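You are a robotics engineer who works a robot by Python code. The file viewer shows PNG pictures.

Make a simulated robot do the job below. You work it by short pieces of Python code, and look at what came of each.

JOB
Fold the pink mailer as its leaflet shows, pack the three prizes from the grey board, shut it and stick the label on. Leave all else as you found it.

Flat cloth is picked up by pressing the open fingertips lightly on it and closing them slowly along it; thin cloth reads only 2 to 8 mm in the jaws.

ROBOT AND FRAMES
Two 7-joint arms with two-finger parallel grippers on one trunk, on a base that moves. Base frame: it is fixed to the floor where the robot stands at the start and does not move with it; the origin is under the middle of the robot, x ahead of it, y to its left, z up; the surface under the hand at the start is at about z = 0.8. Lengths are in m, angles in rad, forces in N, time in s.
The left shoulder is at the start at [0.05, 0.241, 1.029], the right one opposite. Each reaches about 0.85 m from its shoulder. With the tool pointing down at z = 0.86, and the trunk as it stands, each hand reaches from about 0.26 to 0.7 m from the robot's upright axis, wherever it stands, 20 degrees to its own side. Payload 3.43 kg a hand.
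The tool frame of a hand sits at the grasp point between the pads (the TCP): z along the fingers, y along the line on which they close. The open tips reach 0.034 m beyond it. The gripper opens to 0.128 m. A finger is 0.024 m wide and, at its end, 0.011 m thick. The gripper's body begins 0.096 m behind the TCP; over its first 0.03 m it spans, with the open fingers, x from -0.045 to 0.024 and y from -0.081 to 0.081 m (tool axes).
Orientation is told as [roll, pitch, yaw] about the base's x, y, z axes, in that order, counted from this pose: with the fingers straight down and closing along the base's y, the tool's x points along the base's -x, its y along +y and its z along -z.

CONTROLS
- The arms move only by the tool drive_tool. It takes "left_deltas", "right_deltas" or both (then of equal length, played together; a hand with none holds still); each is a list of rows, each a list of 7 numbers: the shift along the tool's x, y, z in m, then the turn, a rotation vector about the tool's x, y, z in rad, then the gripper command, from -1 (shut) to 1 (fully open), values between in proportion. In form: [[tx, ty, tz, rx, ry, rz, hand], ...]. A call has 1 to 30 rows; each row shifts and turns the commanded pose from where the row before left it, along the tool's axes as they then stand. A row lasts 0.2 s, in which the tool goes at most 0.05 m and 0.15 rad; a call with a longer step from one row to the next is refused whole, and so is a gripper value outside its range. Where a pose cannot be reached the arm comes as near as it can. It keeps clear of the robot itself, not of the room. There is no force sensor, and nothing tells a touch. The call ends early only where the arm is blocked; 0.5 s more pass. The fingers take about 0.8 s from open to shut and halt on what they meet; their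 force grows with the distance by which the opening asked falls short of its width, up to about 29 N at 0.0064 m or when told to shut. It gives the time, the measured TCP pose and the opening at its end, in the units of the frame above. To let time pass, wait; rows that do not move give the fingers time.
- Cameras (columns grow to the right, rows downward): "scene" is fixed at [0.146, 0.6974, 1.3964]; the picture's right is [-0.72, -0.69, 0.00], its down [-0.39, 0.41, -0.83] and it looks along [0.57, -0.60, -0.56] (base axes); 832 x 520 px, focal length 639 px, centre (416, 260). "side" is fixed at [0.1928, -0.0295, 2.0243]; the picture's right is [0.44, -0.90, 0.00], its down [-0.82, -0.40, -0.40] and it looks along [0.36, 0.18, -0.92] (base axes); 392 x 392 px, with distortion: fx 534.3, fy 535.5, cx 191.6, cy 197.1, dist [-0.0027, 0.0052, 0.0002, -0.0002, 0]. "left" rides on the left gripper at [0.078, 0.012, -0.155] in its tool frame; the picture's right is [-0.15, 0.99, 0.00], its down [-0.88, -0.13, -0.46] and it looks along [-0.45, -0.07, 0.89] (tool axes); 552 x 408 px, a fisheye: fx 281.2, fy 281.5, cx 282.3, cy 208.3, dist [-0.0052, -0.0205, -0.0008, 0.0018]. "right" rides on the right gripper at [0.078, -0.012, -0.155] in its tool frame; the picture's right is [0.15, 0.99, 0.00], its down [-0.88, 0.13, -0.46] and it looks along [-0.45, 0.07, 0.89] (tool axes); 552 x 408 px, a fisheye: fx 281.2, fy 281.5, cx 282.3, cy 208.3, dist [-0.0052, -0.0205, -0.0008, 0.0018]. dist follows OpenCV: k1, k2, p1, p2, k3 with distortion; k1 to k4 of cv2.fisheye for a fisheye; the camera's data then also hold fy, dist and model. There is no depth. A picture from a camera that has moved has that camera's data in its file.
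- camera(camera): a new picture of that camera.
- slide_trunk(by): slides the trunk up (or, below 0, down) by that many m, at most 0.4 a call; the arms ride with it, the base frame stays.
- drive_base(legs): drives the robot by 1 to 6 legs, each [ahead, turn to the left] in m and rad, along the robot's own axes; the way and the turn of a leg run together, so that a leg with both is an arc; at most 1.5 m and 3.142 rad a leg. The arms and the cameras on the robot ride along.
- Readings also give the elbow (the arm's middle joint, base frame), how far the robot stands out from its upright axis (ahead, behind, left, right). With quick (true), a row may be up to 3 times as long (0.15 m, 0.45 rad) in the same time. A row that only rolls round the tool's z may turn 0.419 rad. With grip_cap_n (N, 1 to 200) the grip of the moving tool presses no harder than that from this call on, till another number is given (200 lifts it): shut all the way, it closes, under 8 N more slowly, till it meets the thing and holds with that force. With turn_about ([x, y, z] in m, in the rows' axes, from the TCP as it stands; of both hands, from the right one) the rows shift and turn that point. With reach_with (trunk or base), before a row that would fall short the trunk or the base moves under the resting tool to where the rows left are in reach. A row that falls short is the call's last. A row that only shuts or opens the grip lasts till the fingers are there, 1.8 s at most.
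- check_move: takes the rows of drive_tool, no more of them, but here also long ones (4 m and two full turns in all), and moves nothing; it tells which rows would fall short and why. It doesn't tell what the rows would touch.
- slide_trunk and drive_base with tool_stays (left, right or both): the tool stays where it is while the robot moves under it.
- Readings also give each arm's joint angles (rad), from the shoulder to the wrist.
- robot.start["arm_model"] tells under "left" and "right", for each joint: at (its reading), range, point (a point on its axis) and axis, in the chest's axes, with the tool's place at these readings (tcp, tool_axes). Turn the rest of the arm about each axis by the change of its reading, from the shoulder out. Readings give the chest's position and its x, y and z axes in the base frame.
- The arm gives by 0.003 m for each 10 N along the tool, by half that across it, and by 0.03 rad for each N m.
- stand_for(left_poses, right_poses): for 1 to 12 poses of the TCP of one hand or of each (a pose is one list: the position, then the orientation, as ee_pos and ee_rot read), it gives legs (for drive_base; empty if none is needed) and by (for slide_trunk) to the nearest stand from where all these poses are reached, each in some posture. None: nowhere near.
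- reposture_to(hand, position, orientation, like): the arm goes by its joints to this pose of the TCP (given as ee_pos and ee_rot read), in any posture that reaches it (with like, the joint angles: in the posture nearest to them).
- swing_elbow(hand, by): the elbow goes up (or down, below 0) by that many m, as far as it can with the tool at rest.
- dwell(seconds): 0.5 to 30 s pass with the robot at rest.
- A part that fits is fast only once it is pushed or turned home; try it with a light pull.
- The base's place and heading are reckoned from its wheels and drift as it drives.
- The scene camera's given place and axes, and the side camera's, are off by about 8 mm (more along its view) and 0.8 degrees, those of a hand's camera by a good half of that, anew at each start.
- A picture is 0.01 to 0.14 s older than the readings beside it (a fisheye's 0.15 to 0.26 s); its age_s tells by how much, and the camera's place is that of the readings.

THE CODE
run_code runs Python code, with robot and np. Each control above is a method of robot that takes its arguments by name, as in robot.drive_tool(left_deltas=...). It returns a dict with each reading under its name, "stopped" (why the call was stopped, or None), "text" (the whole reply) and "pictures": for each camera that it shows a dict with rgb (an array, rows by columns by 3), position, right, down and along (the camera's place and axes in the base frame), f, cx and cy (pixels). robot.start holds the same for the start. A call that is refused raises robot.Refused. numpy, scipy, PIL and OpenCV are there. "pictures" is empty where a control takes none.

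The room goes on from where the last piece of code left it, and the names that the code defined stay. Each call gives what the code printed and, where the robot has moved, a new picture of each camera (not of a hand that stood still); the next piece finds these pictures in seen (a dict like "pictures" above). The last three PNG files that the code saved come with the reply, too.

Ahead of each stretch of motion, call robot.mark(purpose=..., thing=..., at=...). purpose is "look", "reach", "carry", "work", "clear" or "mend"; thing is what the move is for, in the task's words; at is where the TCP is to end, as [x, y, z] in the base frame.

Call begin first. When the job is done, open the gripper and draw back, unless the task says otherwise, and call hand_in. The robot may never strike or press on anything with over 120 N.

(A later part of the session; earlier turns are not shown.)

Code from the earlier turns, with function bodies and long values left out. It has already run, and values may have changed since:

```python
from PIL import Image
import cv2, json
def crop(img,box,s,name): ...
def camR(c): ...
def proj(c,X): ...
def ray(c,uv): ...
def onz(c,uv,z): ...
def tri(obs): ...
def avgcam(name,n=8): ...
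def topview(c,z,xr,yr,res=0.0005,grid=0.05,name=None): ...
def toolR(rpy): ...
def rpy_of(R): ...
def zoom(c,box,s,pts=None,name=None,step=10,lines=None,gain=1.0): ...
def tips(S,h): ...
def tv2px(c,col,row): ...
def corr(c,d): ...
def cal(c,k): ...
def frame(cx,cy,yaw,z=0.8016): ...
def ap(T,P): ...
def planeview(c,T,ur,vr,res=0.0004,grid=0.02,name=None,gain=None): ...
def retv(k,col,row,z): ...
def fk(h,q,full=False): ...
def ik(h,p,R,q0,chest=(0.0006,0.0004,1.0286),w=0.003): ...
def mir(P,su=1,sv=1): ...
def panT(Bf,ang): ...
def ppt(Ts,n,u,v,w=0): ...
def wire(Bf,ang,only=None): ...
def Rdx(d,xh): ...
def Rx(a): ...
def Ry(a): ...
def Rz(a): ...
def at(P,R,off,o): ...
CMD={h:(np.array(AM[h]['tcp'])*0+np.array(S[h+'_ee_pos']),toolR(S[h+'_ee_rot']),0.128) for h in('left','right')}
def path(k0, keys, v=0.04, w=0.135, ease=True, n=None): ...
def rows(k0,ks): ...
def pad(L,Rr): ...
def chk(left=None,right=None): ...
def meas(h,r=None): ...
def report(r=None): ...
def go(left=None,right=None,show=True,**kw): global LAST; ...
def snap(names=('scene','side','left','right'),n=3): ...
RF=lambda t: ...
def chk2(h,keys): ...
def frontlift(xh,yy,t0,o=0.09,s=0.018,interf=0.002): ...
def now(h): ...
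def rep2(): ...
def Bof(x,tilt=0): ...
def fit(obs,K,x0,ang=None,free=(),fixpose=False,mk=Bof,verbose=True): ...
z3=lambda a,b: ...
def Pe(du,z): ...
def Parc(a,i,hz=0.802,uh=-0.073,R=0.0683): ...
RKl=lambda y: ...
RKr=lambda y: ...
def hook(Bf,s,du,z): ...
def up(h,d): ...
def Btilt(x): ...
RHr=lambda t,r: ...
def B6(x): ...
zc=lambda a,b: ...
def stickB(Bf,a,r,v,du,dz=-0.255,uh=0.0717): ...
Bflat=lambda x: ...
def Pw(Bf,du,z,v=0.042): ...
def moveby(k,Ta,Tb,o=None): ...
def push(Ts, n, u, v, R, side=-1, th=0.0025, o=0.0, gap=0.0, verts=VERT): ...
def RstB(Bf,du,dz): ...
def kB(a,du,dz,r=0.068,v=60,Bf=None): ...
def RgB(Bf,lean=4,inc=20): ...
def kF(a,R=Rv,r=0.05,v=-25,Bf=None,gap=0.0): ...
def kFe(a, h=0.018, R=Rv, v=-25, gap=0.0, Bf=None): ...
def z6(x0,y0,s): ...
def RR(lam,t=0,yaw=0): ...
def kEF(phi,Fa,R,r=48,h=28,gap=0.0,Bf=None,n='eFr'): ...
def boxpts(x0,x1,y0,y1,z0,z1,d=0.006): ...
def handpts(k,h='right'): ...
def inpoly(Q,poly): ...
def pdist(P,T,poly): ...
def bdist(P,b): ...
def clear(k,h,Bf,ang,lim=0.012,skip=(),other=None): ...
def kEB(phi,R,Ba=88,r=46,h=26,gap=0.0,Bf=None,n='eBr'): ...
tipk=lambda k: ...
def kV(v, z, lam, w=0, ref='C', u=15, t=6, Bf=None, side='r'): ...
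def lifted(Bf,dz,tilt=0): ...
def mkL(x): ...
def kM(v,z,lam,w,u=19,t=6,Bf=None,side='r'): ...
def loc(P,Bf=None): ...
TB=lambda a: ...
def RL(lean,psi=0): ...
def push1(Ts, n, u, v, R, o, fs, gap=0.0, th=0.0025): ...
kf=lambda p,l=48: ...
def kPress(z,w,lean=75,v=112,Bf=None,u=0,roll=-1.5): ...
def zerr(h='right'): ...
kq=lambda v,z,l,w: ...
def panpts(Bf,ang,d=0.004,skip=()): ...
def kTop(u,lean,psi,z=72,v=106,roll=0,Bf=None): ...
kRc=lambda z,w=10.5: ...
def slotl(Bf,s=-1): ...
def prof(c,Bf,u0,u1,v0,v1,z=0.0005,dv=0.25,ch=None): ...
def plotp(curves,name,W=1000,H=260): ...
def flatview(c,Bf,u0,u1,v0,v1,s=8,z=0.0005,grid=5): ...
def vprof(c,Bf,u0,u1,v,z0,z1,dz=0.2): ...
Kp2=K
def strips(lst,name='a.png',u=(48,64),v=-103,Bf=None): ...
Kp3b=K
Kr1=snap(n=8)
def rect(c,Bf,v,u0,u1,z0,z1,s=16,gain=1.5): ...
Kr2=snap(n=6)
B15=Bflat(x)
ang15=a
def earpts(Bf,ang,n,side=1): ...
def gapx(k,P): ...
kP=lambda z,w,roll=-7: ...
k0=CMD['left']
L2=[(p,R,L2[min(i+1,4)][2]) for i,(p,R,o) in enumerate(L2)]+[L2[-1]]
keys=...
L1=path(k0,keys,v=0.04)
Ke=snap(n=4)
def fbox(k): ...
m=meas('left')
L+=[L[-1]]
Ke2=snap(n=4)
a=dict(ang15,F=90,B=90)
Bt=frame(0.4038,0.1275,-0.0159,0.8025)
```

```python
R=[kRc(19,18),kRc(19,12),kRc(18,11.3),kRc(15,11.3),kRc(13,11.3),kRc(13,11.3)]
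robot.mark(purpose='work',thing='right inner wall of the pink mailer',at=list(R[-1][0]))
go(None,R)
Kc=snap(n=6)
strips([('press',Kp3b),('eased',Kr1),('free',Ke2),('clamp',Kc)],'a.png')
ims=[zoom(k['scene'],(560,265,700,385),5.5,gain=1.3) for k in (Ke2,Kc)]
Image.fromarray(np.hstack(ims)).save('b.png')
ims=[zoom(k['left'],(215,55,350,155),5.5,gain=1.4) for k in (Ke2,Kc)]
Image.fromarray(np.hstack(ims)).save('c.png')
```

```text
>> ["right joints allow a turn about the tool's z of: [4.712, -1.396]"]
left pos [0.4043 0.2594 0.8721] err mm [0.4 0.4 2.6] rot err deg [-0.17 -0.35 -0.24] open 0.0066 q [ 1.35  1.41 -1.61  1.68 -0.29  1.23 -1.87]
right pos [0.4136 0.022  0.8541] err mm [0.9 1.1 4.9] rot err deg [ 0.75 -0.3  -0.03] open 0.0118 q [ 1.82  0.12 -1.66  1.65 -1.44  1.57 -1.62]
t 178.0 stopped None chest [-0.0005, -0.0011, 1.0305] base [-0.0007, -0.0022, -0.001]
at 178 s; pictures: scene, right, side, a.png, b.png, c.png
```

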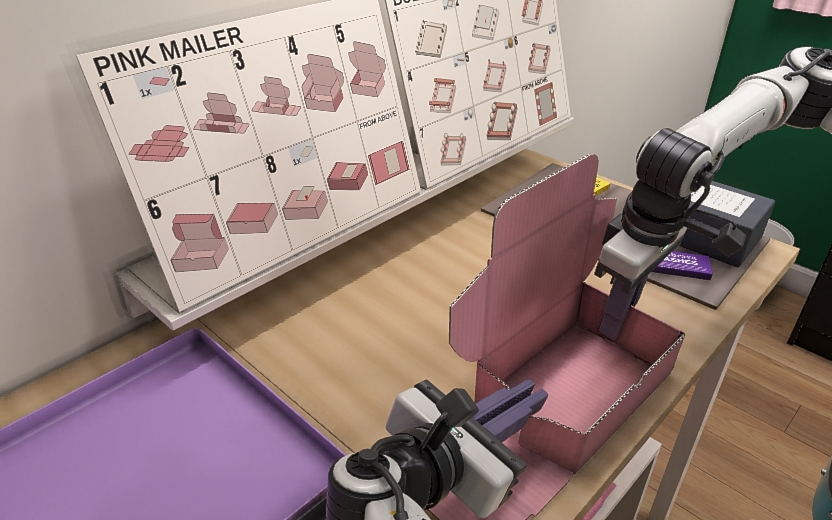

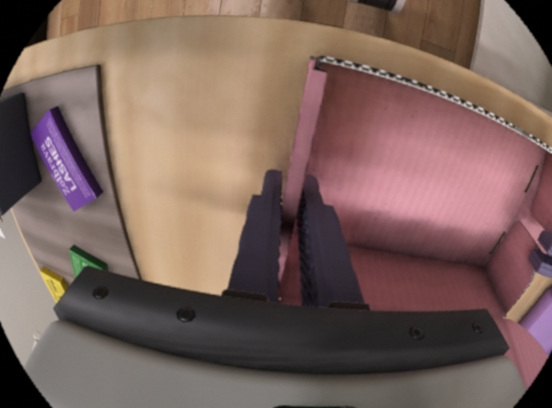

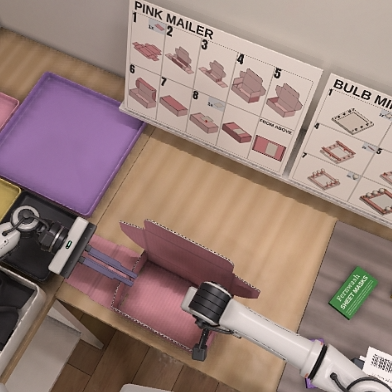

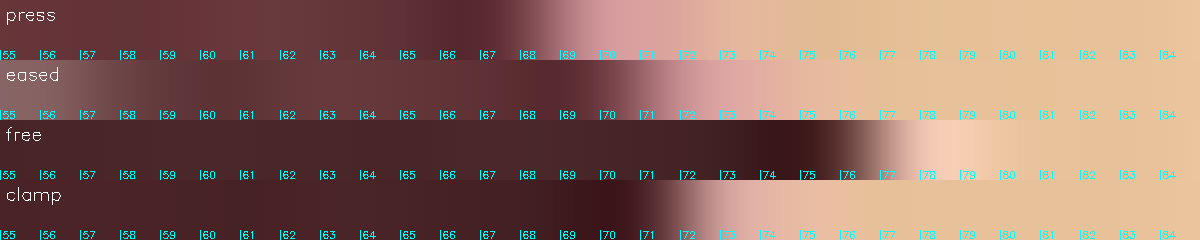

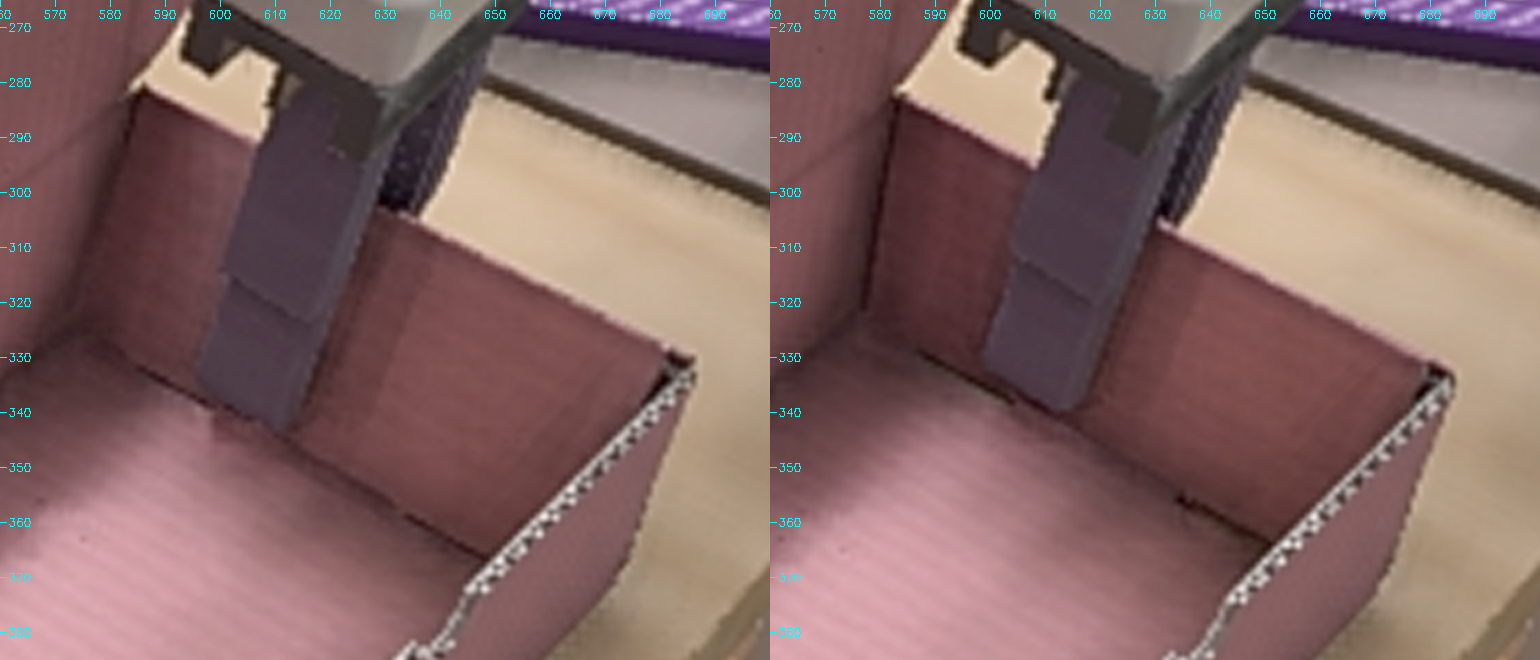

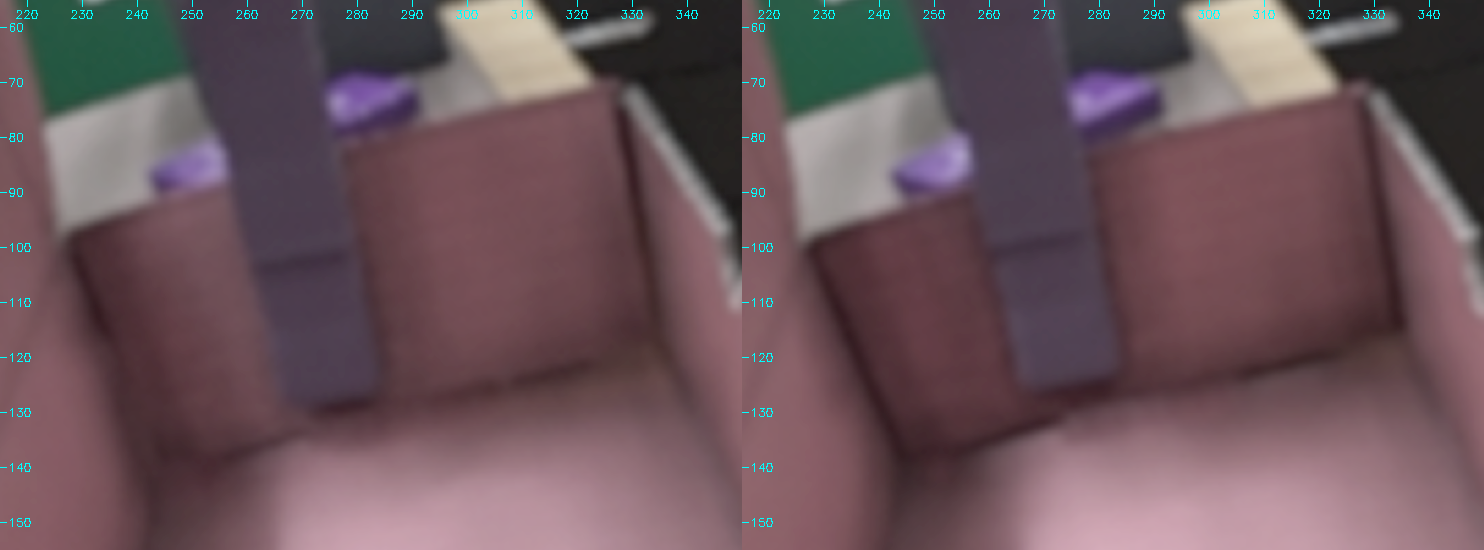

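```python
def topview(c,z,x0,x1,y0,y1,s=12,gain=1.3,step=5):
    xs=np.arange(x1,x0,-1/s); ys=np.arange(y1,y0,-1/s); Y,X=np.meshgrid(ys,xs)
    q=proj(c,np.c_[X.ravel(),Y.ravel(),np.full(X.size,z)]/1000).astype(np.float32).reshape(*X.shape,2)
    im=cv2.remap(c['rgb'].astype(np.float32),q[...,0],q[...,1],cv2.INTER_CUBIC); im=np.clip(255*(np.clip(im,0,255)/255.)**(1/gain),0,255).astype(np.uint8)
    for x in range(int(np.ceil(x0/step)*step),int(x1),step): cv2.line(im,(0,int((x1-x)*s)),(8,int((x1-x)*s)),(0,255,255),1); cv2.putText(im,str(x),(10,int((x1-x)*s)+4),0,0.35,(0,255,255),1)
    for y in range(int(np.ceil(y0/step)*step),int(y1),step): cv2.line(im,(int((y1-y)*s),0),(int((y1-y)*s),8),(0,255,255),1); cv2.putText(im,str(y),(int((y1-y)*s)-8,20),0,0.35,(0,255,255),1)
    return im
Image.fromarray(np.hstack([topview(k['right'],874,320,410,5,45,10) for k in (Kp3b,Kr1,Kc)])).save('a.png')
print(Kc['right']['position'])
```

```text
[0.323475   0.01694602 0.99095574]
at 178 s; pictures: a.png
```

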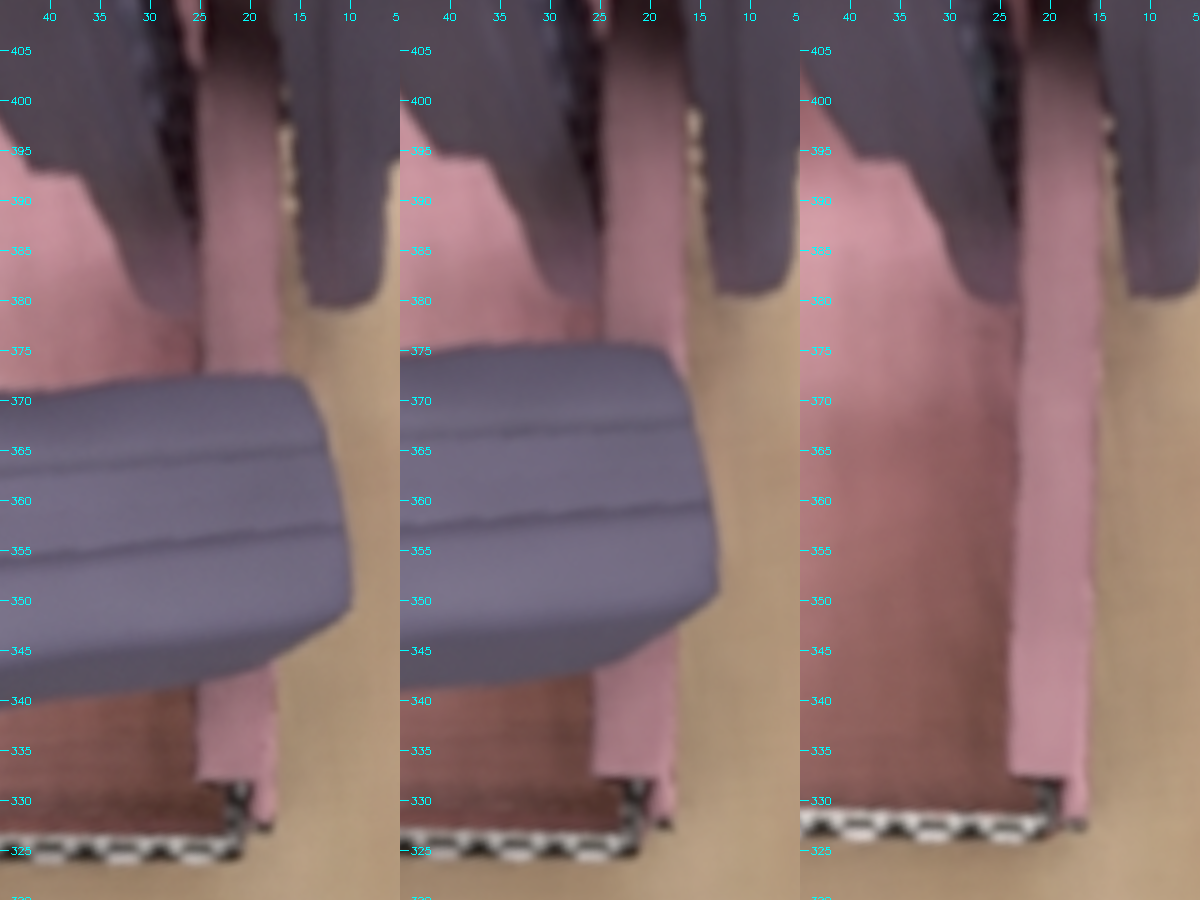

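```python
keys=[kP(70,3,-5), kPress(88,0,lean=71,Bf=B15,v=85,u=-8,roll=-2), kPress(88,0,lean=68,Bf=B15,v=-20,u=-44,roll=0), kTop(-49,66,12,z=83,v=98), kTop(-49,66,12,z=77,v=104)]
L1=path(CMD['left'],keys,v=0.04)
for k in L1: print(loc(k[0],B15),round(k[2]*1000),clear(k,'left',B15,ang15,other=CMD['right']))
L2=[kTop(-49,66,12,z=z,v=104) for z in (73,69,65,65)]
robot.mark(purpose='work',thing='right inner wall of the pink mailer',at=list(L2[-1][0]))
go(L1+L2,None)
Kp4=snap(n=6)
strips([('press',Kp3b),('eased',Kr1),('clamp',Kc),('p4',Kp4)],'a.png')
ims=[zoom(k['scene'],(560,265,640,345),8,gain=1.3) for k in (Kc,Kp4)]
Image.fromarray(np.hstack(ims)).save('b.png')
ims=[zoom(k['left'],(175,228,245,260),18,gain=1.5) for k in (Kp3b,Kp4)]
Image.fromarray(np.vstack(ims)).save('c.png')
```

```text
[ -1.4 127.6  87.2] 3 body/basket:12
[ -8.2  95.6 103.8] 0 
[-18.3  63.4 104.1] 0 
[-30.9  29.9 104.2] 0 
[-42.1  -4.  104.3] 0 
[-50.8 -39.4 105.7] 0 f-/other body:11
[-56.5 -73.6 107.7] 0 f+/Pr:12 f+/Ir:12 f-/other body:13
[-56.6 -84.1 101.8] 0 f+/eFr:11 f+/Sr:7 f+/Pr:6 f+/Ir:6 f-/eFr:11 f-/Sr:7 f-/Pr:5 f-/Ir:5 f-/other body:15 body/other body:19
>> ["left joints allow a turn about the tool's z of: [2.443, -5.061]"]
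left pos [0.346  0.0463 0.8971] err mm [ 0.1 -1.6  4.8] rot err deg [-0.55 -0.49 -0.09] open 0.0 q [ 1.74  1.22 -1.92  2.41 -1.09  0.29 -0.64]
right pos [0.4136 0.022  0.8536] err mm [0.9 1.1 4.4] rot err deg [ 0.75 -0.3  -0.03] open 0.0119 q [ 1.82  0.12 -1.66  1.65 -1.44  1.57 -1.62]
t 180.5 stopped None chest [0.0001, -0.0004, 1.0274] base [-0.0007, -0.0022, -0.001]
at 181 s; pictures: scene, left, side, a.png, b.png, c.png
```

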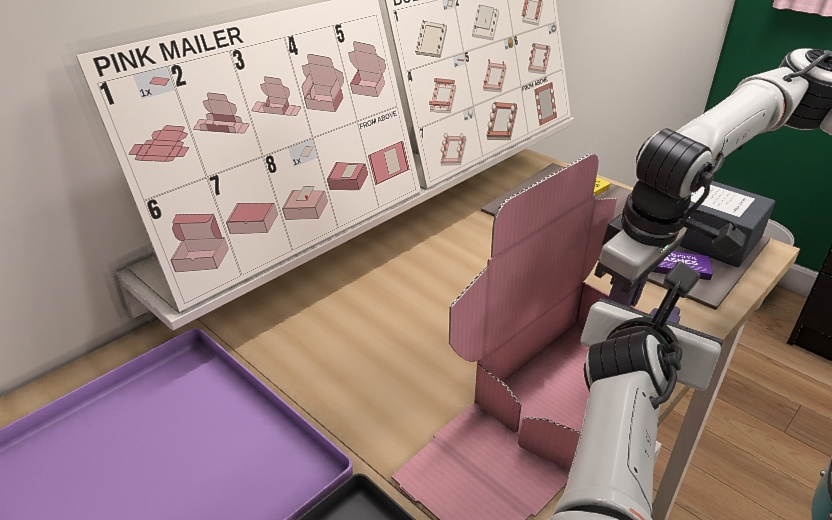

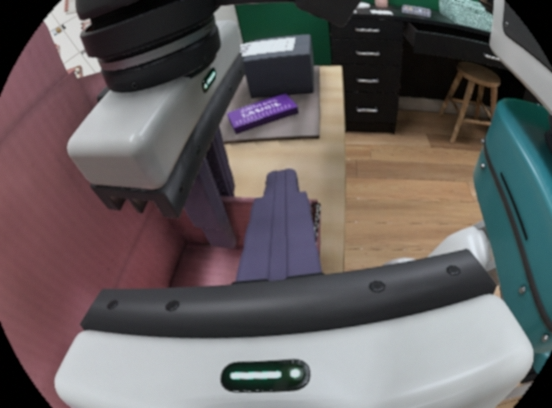

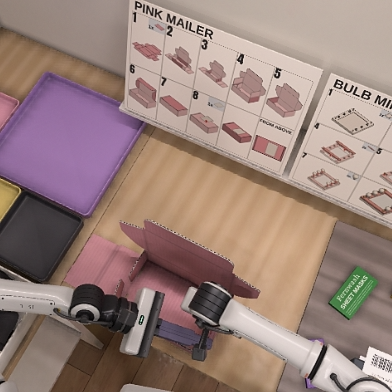

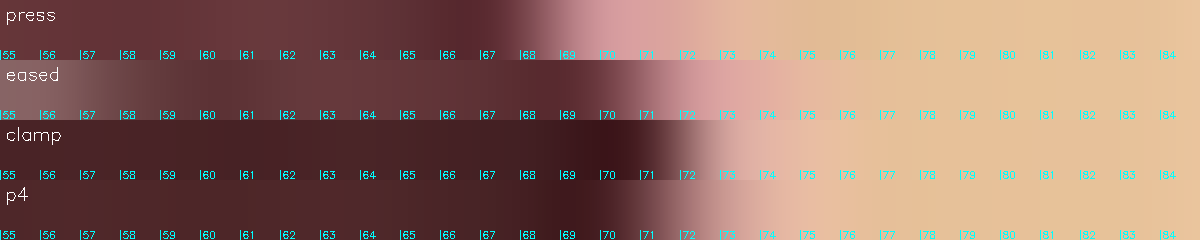

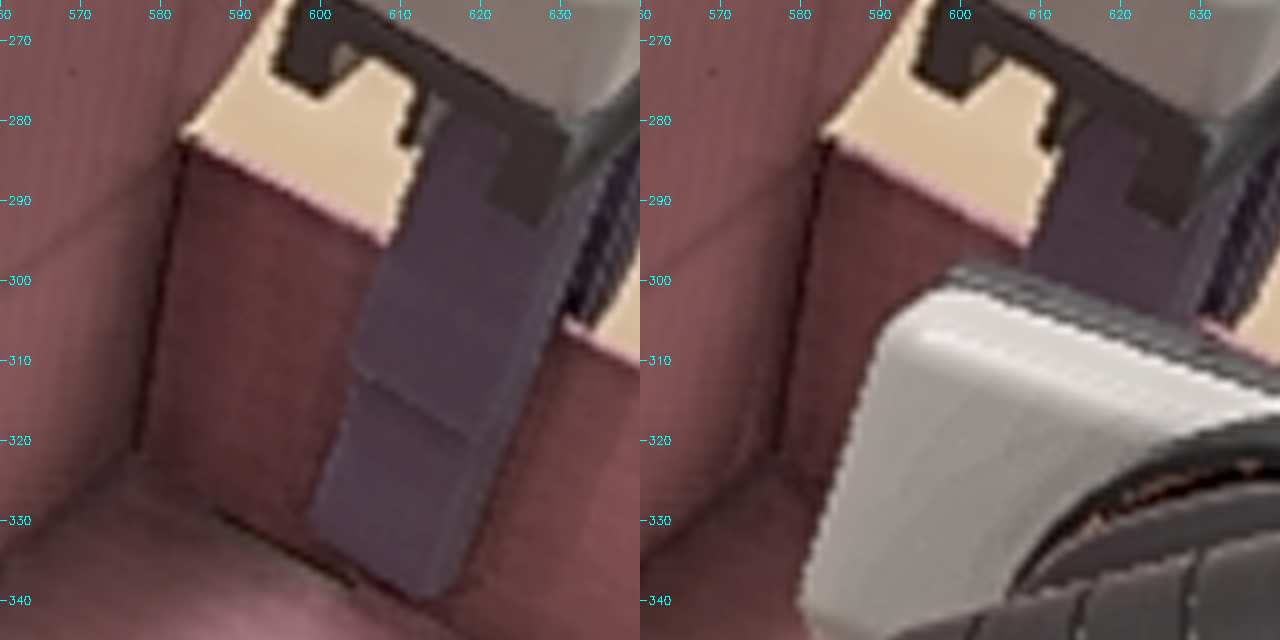

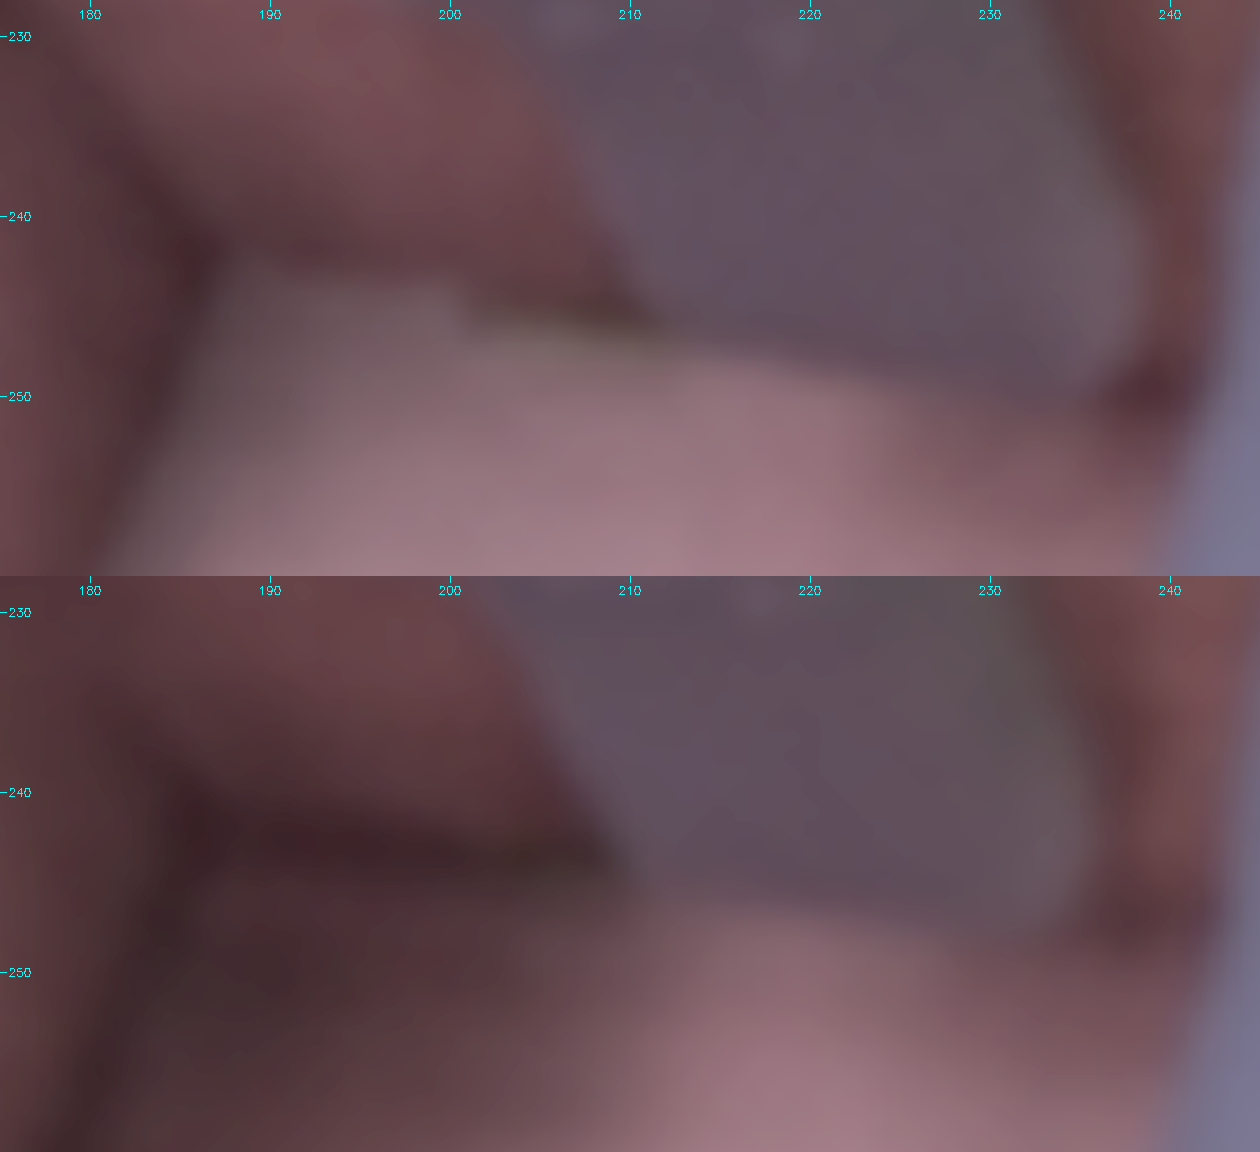

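```python
R=[kRc(15,15),kRc(17,20),kRc(19,26),kRc(19,26)]
robot.mark(purpose='work',thing='right inner wall of the pink mailer',at=list(R[-1][0]))
go(None,R)
Kr3=snap(n=6)
strips([('clamp',Kc),('p4',Kp4),('open',Kr3)],'a.png')
ims=[zoom(k['scene'],(560,265,640,345),8,gain=1.5) for k in (Kp4,Kr3)]
Image.fromarray(np.hstack(ims)).save('b.png')
ims=[zoom(k['right'],(250,150,340,310),5,gain=1.5) for k in (Kr2,Kp4,Kr3)]
Image.fromarray(np.hstack(ims)).save('c.png')
```

```text
>> ["right joints allow a turn about the tool's z of: [5.061, -1.396]"]
left pos [0.346  0.0464 0.8969] err mm [ 0.1 -1.5  4.6] rot err deg [-0.73 -0.48 -0.02] open 0.0 q [ 1.74  1.22 -1.91  2.41 -1.09  0.29 -0.64]
right pos [0.4134 0.0226 0.8551] err mm [ 0.7  1.7 -0.1] rot err deg [ 0.02  0.04 -0.17] open 0.0257 q [ 1.83  0.11 -1.66  1.63 -1.43  1.58 -1.62]
t 181.4 stopped None chest [0.0006, 0.0001, 1.0271] base [-0.0007, -0.0022, -0.001]
at 181 s; pictures: scene, right, side, a.png, b.png, c.png
```

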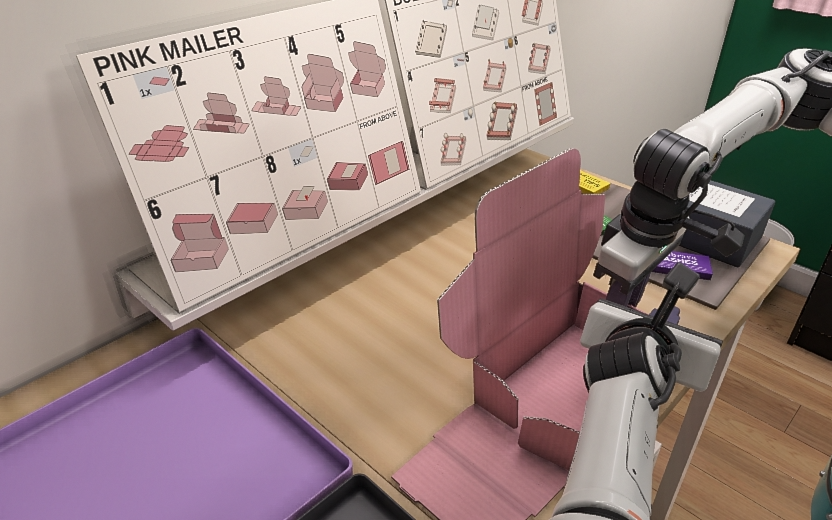

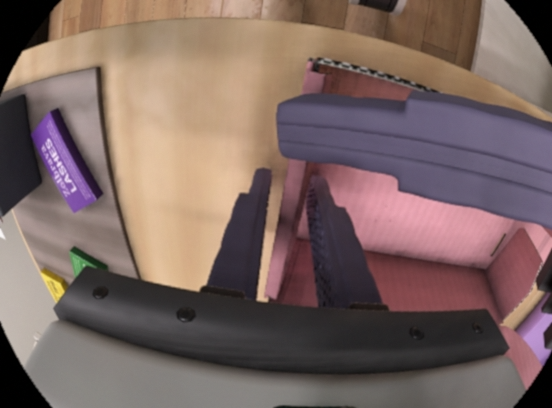

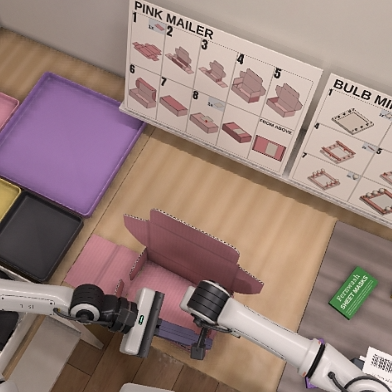

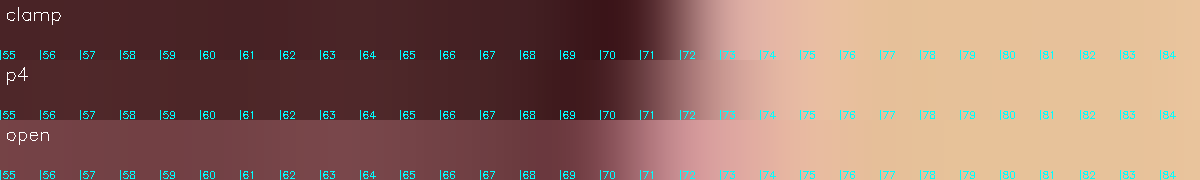

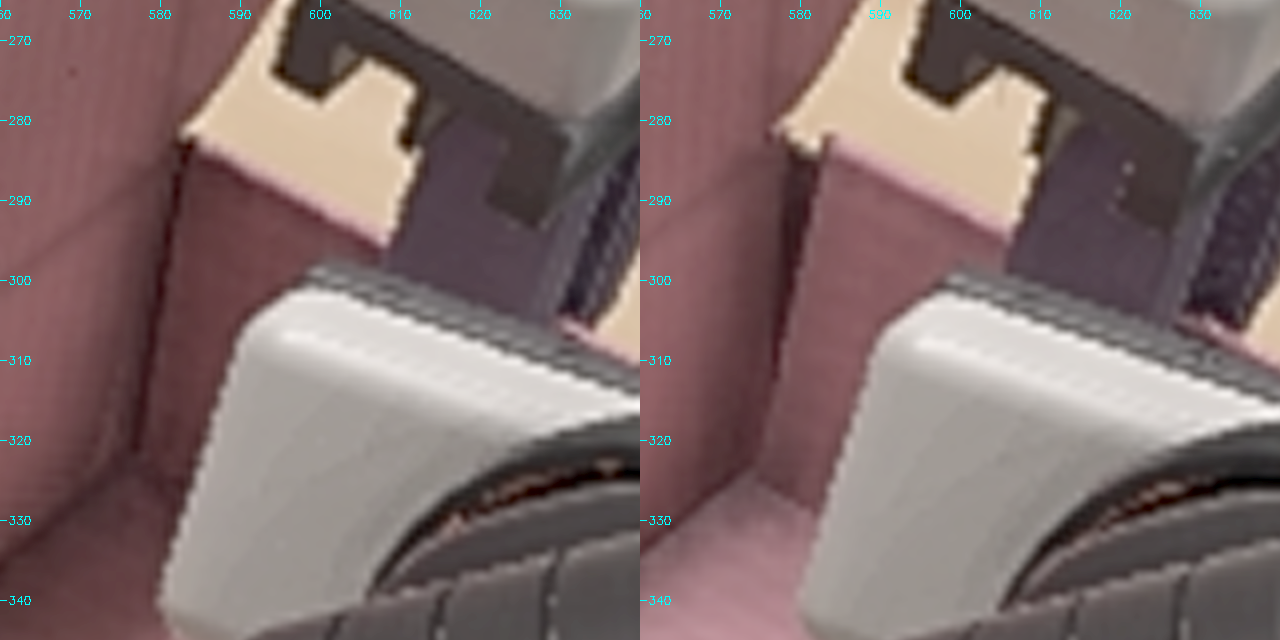

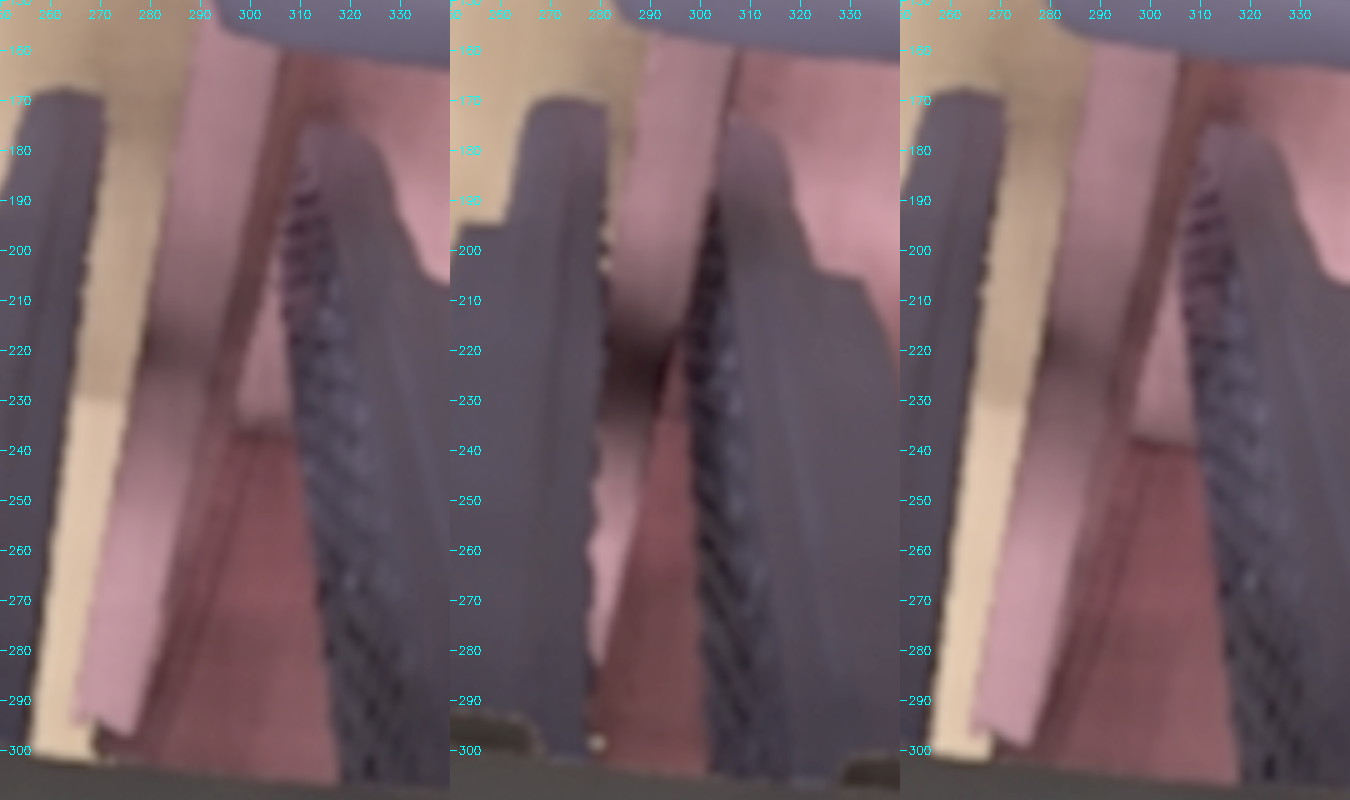

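```python
Image.fromarray(np.hstack([topview(k['right'],873,320,385,0,45,11) for k in (Kp3b,Kr2,Kr3)])).save('a.png')
m=meas('left')
zoom(Kr3['right'],(260,50,380,180),9,name='b.png',lines=fbox(m),gain=1.3)
zoom(Kr3['right'],(260,50,380,180),9,name='c.png',gain=1.3)
print([ (m[0]+m[1]@np.array([-0.012,y,0.034])).round(4) for y in (-0.011,0,0.011)])
```

```text
[array([0.3624, 0.0227, 0.8725]), array([0.3516, 0.0205, 0.8725]), array([0.3408, 0.0182, 0.8724])]
at 181 s; pictures: a.png, b.png, c.png
```

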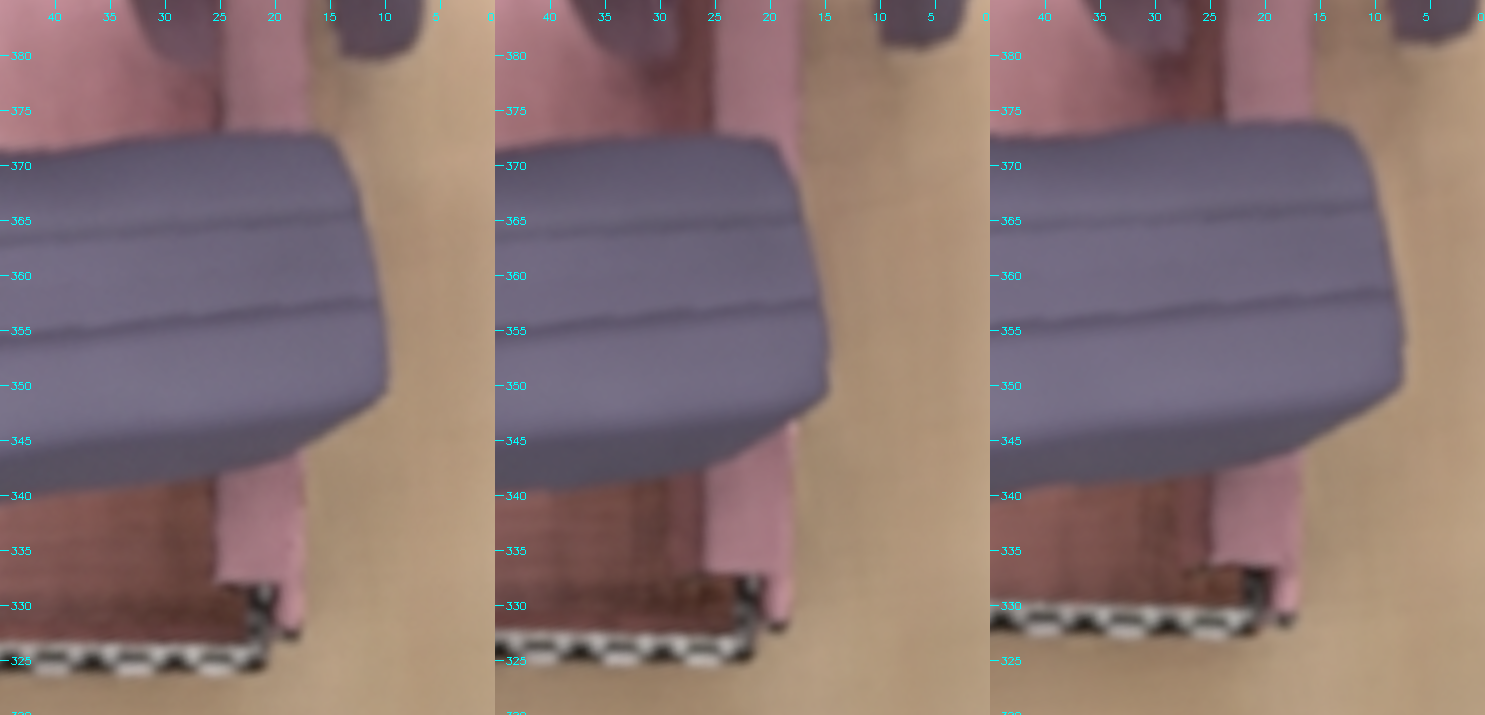

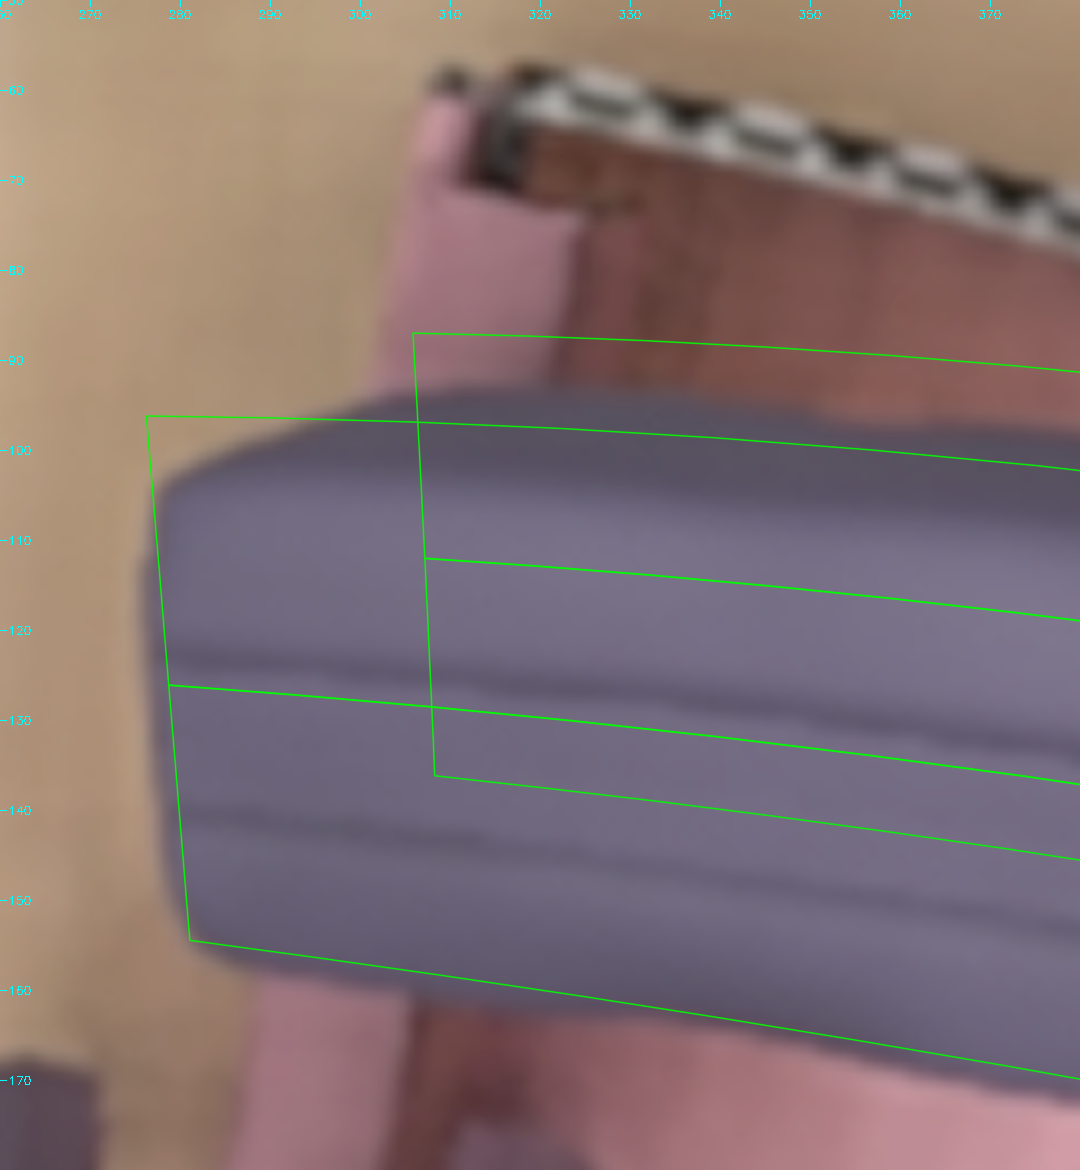

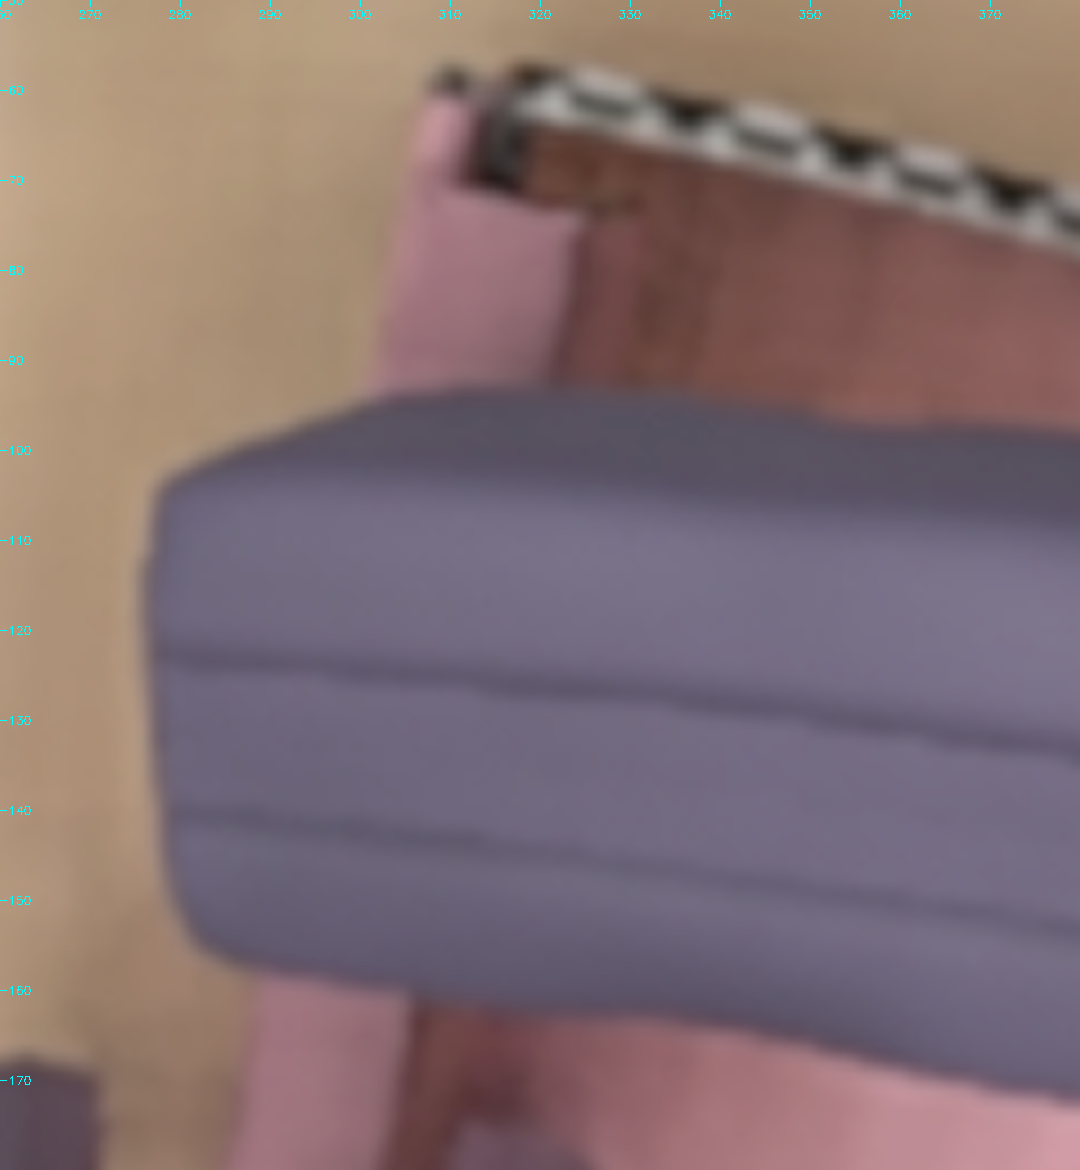

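```python
def rect2(c,Bf,v,u0,u1,z0,z1,s=14,norm=True):
    us=np.arange(u1,u0,-1/s); zs=np.arange(z1,z0,-1/s); U,Z=np.meshgrid(us,zs)
    P=ap(Bf,np.c_[U.ravel(),np.full(U.size,v),Z.ravel()]/1000); q=proj(c,P).astype(np.float32).reshape(*U.shape,2)
    im=cv2.remap(c['rgb'].astype(np.float32),q[...,0],q[...,1],cv2.INTER_CUBIC)
    lo,hi=np.percentile(im,1),np.percentile(im,99); im=np.clip((im-lo*0.8)/(hi-lo*0.8)*255,0,255).astype(np.uint8)
    for z in range(int(np.ceil(z0/2)*2),int(z1),2): cv2.line(im,(0,int((z1-z)*s)),(8,int((z1-z)*s)),(0,255,255),1); cv2.putText(im,str(z),(10,int((z1-z)*s)+4),0,0.35,(0,255,255),1)
    for u in range(int(np.ceil(u0/10)*10),int(u1),10): cv2.putText(im,str(u),(int((u1-u)*s)-8,12),0,0.4,(0,255,255),1)
    return im
ims=[rect2(k['left'],B15,-104,30,78,-12,12) for k in (Kp3b,Kr1,Kr2,Kp4,Kr3,Kp2)]
Image.fromarray(np.vstack([np.hstack(ims[:2]),np.hstack(ims[2:4]),np.hstack(ims[4:])])).save('a.png')
ims=[rect2(k['scene'],B15,-104,-65,75,-14,16,s=10) for k in (Ke,Ke2,Kc)]
Image.fromarray(np.vstack(ims)).save('b.png')
ims=[rect2(k['left'],B15,-104,-75,75,-14,16,s=9) for k in (Ke,Ke2,Kc)]
Image.fromarray(np.vstack(ims)).save('c.png')
```

```text
at 181 s; pictures: a.png, b.png, c.png
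```

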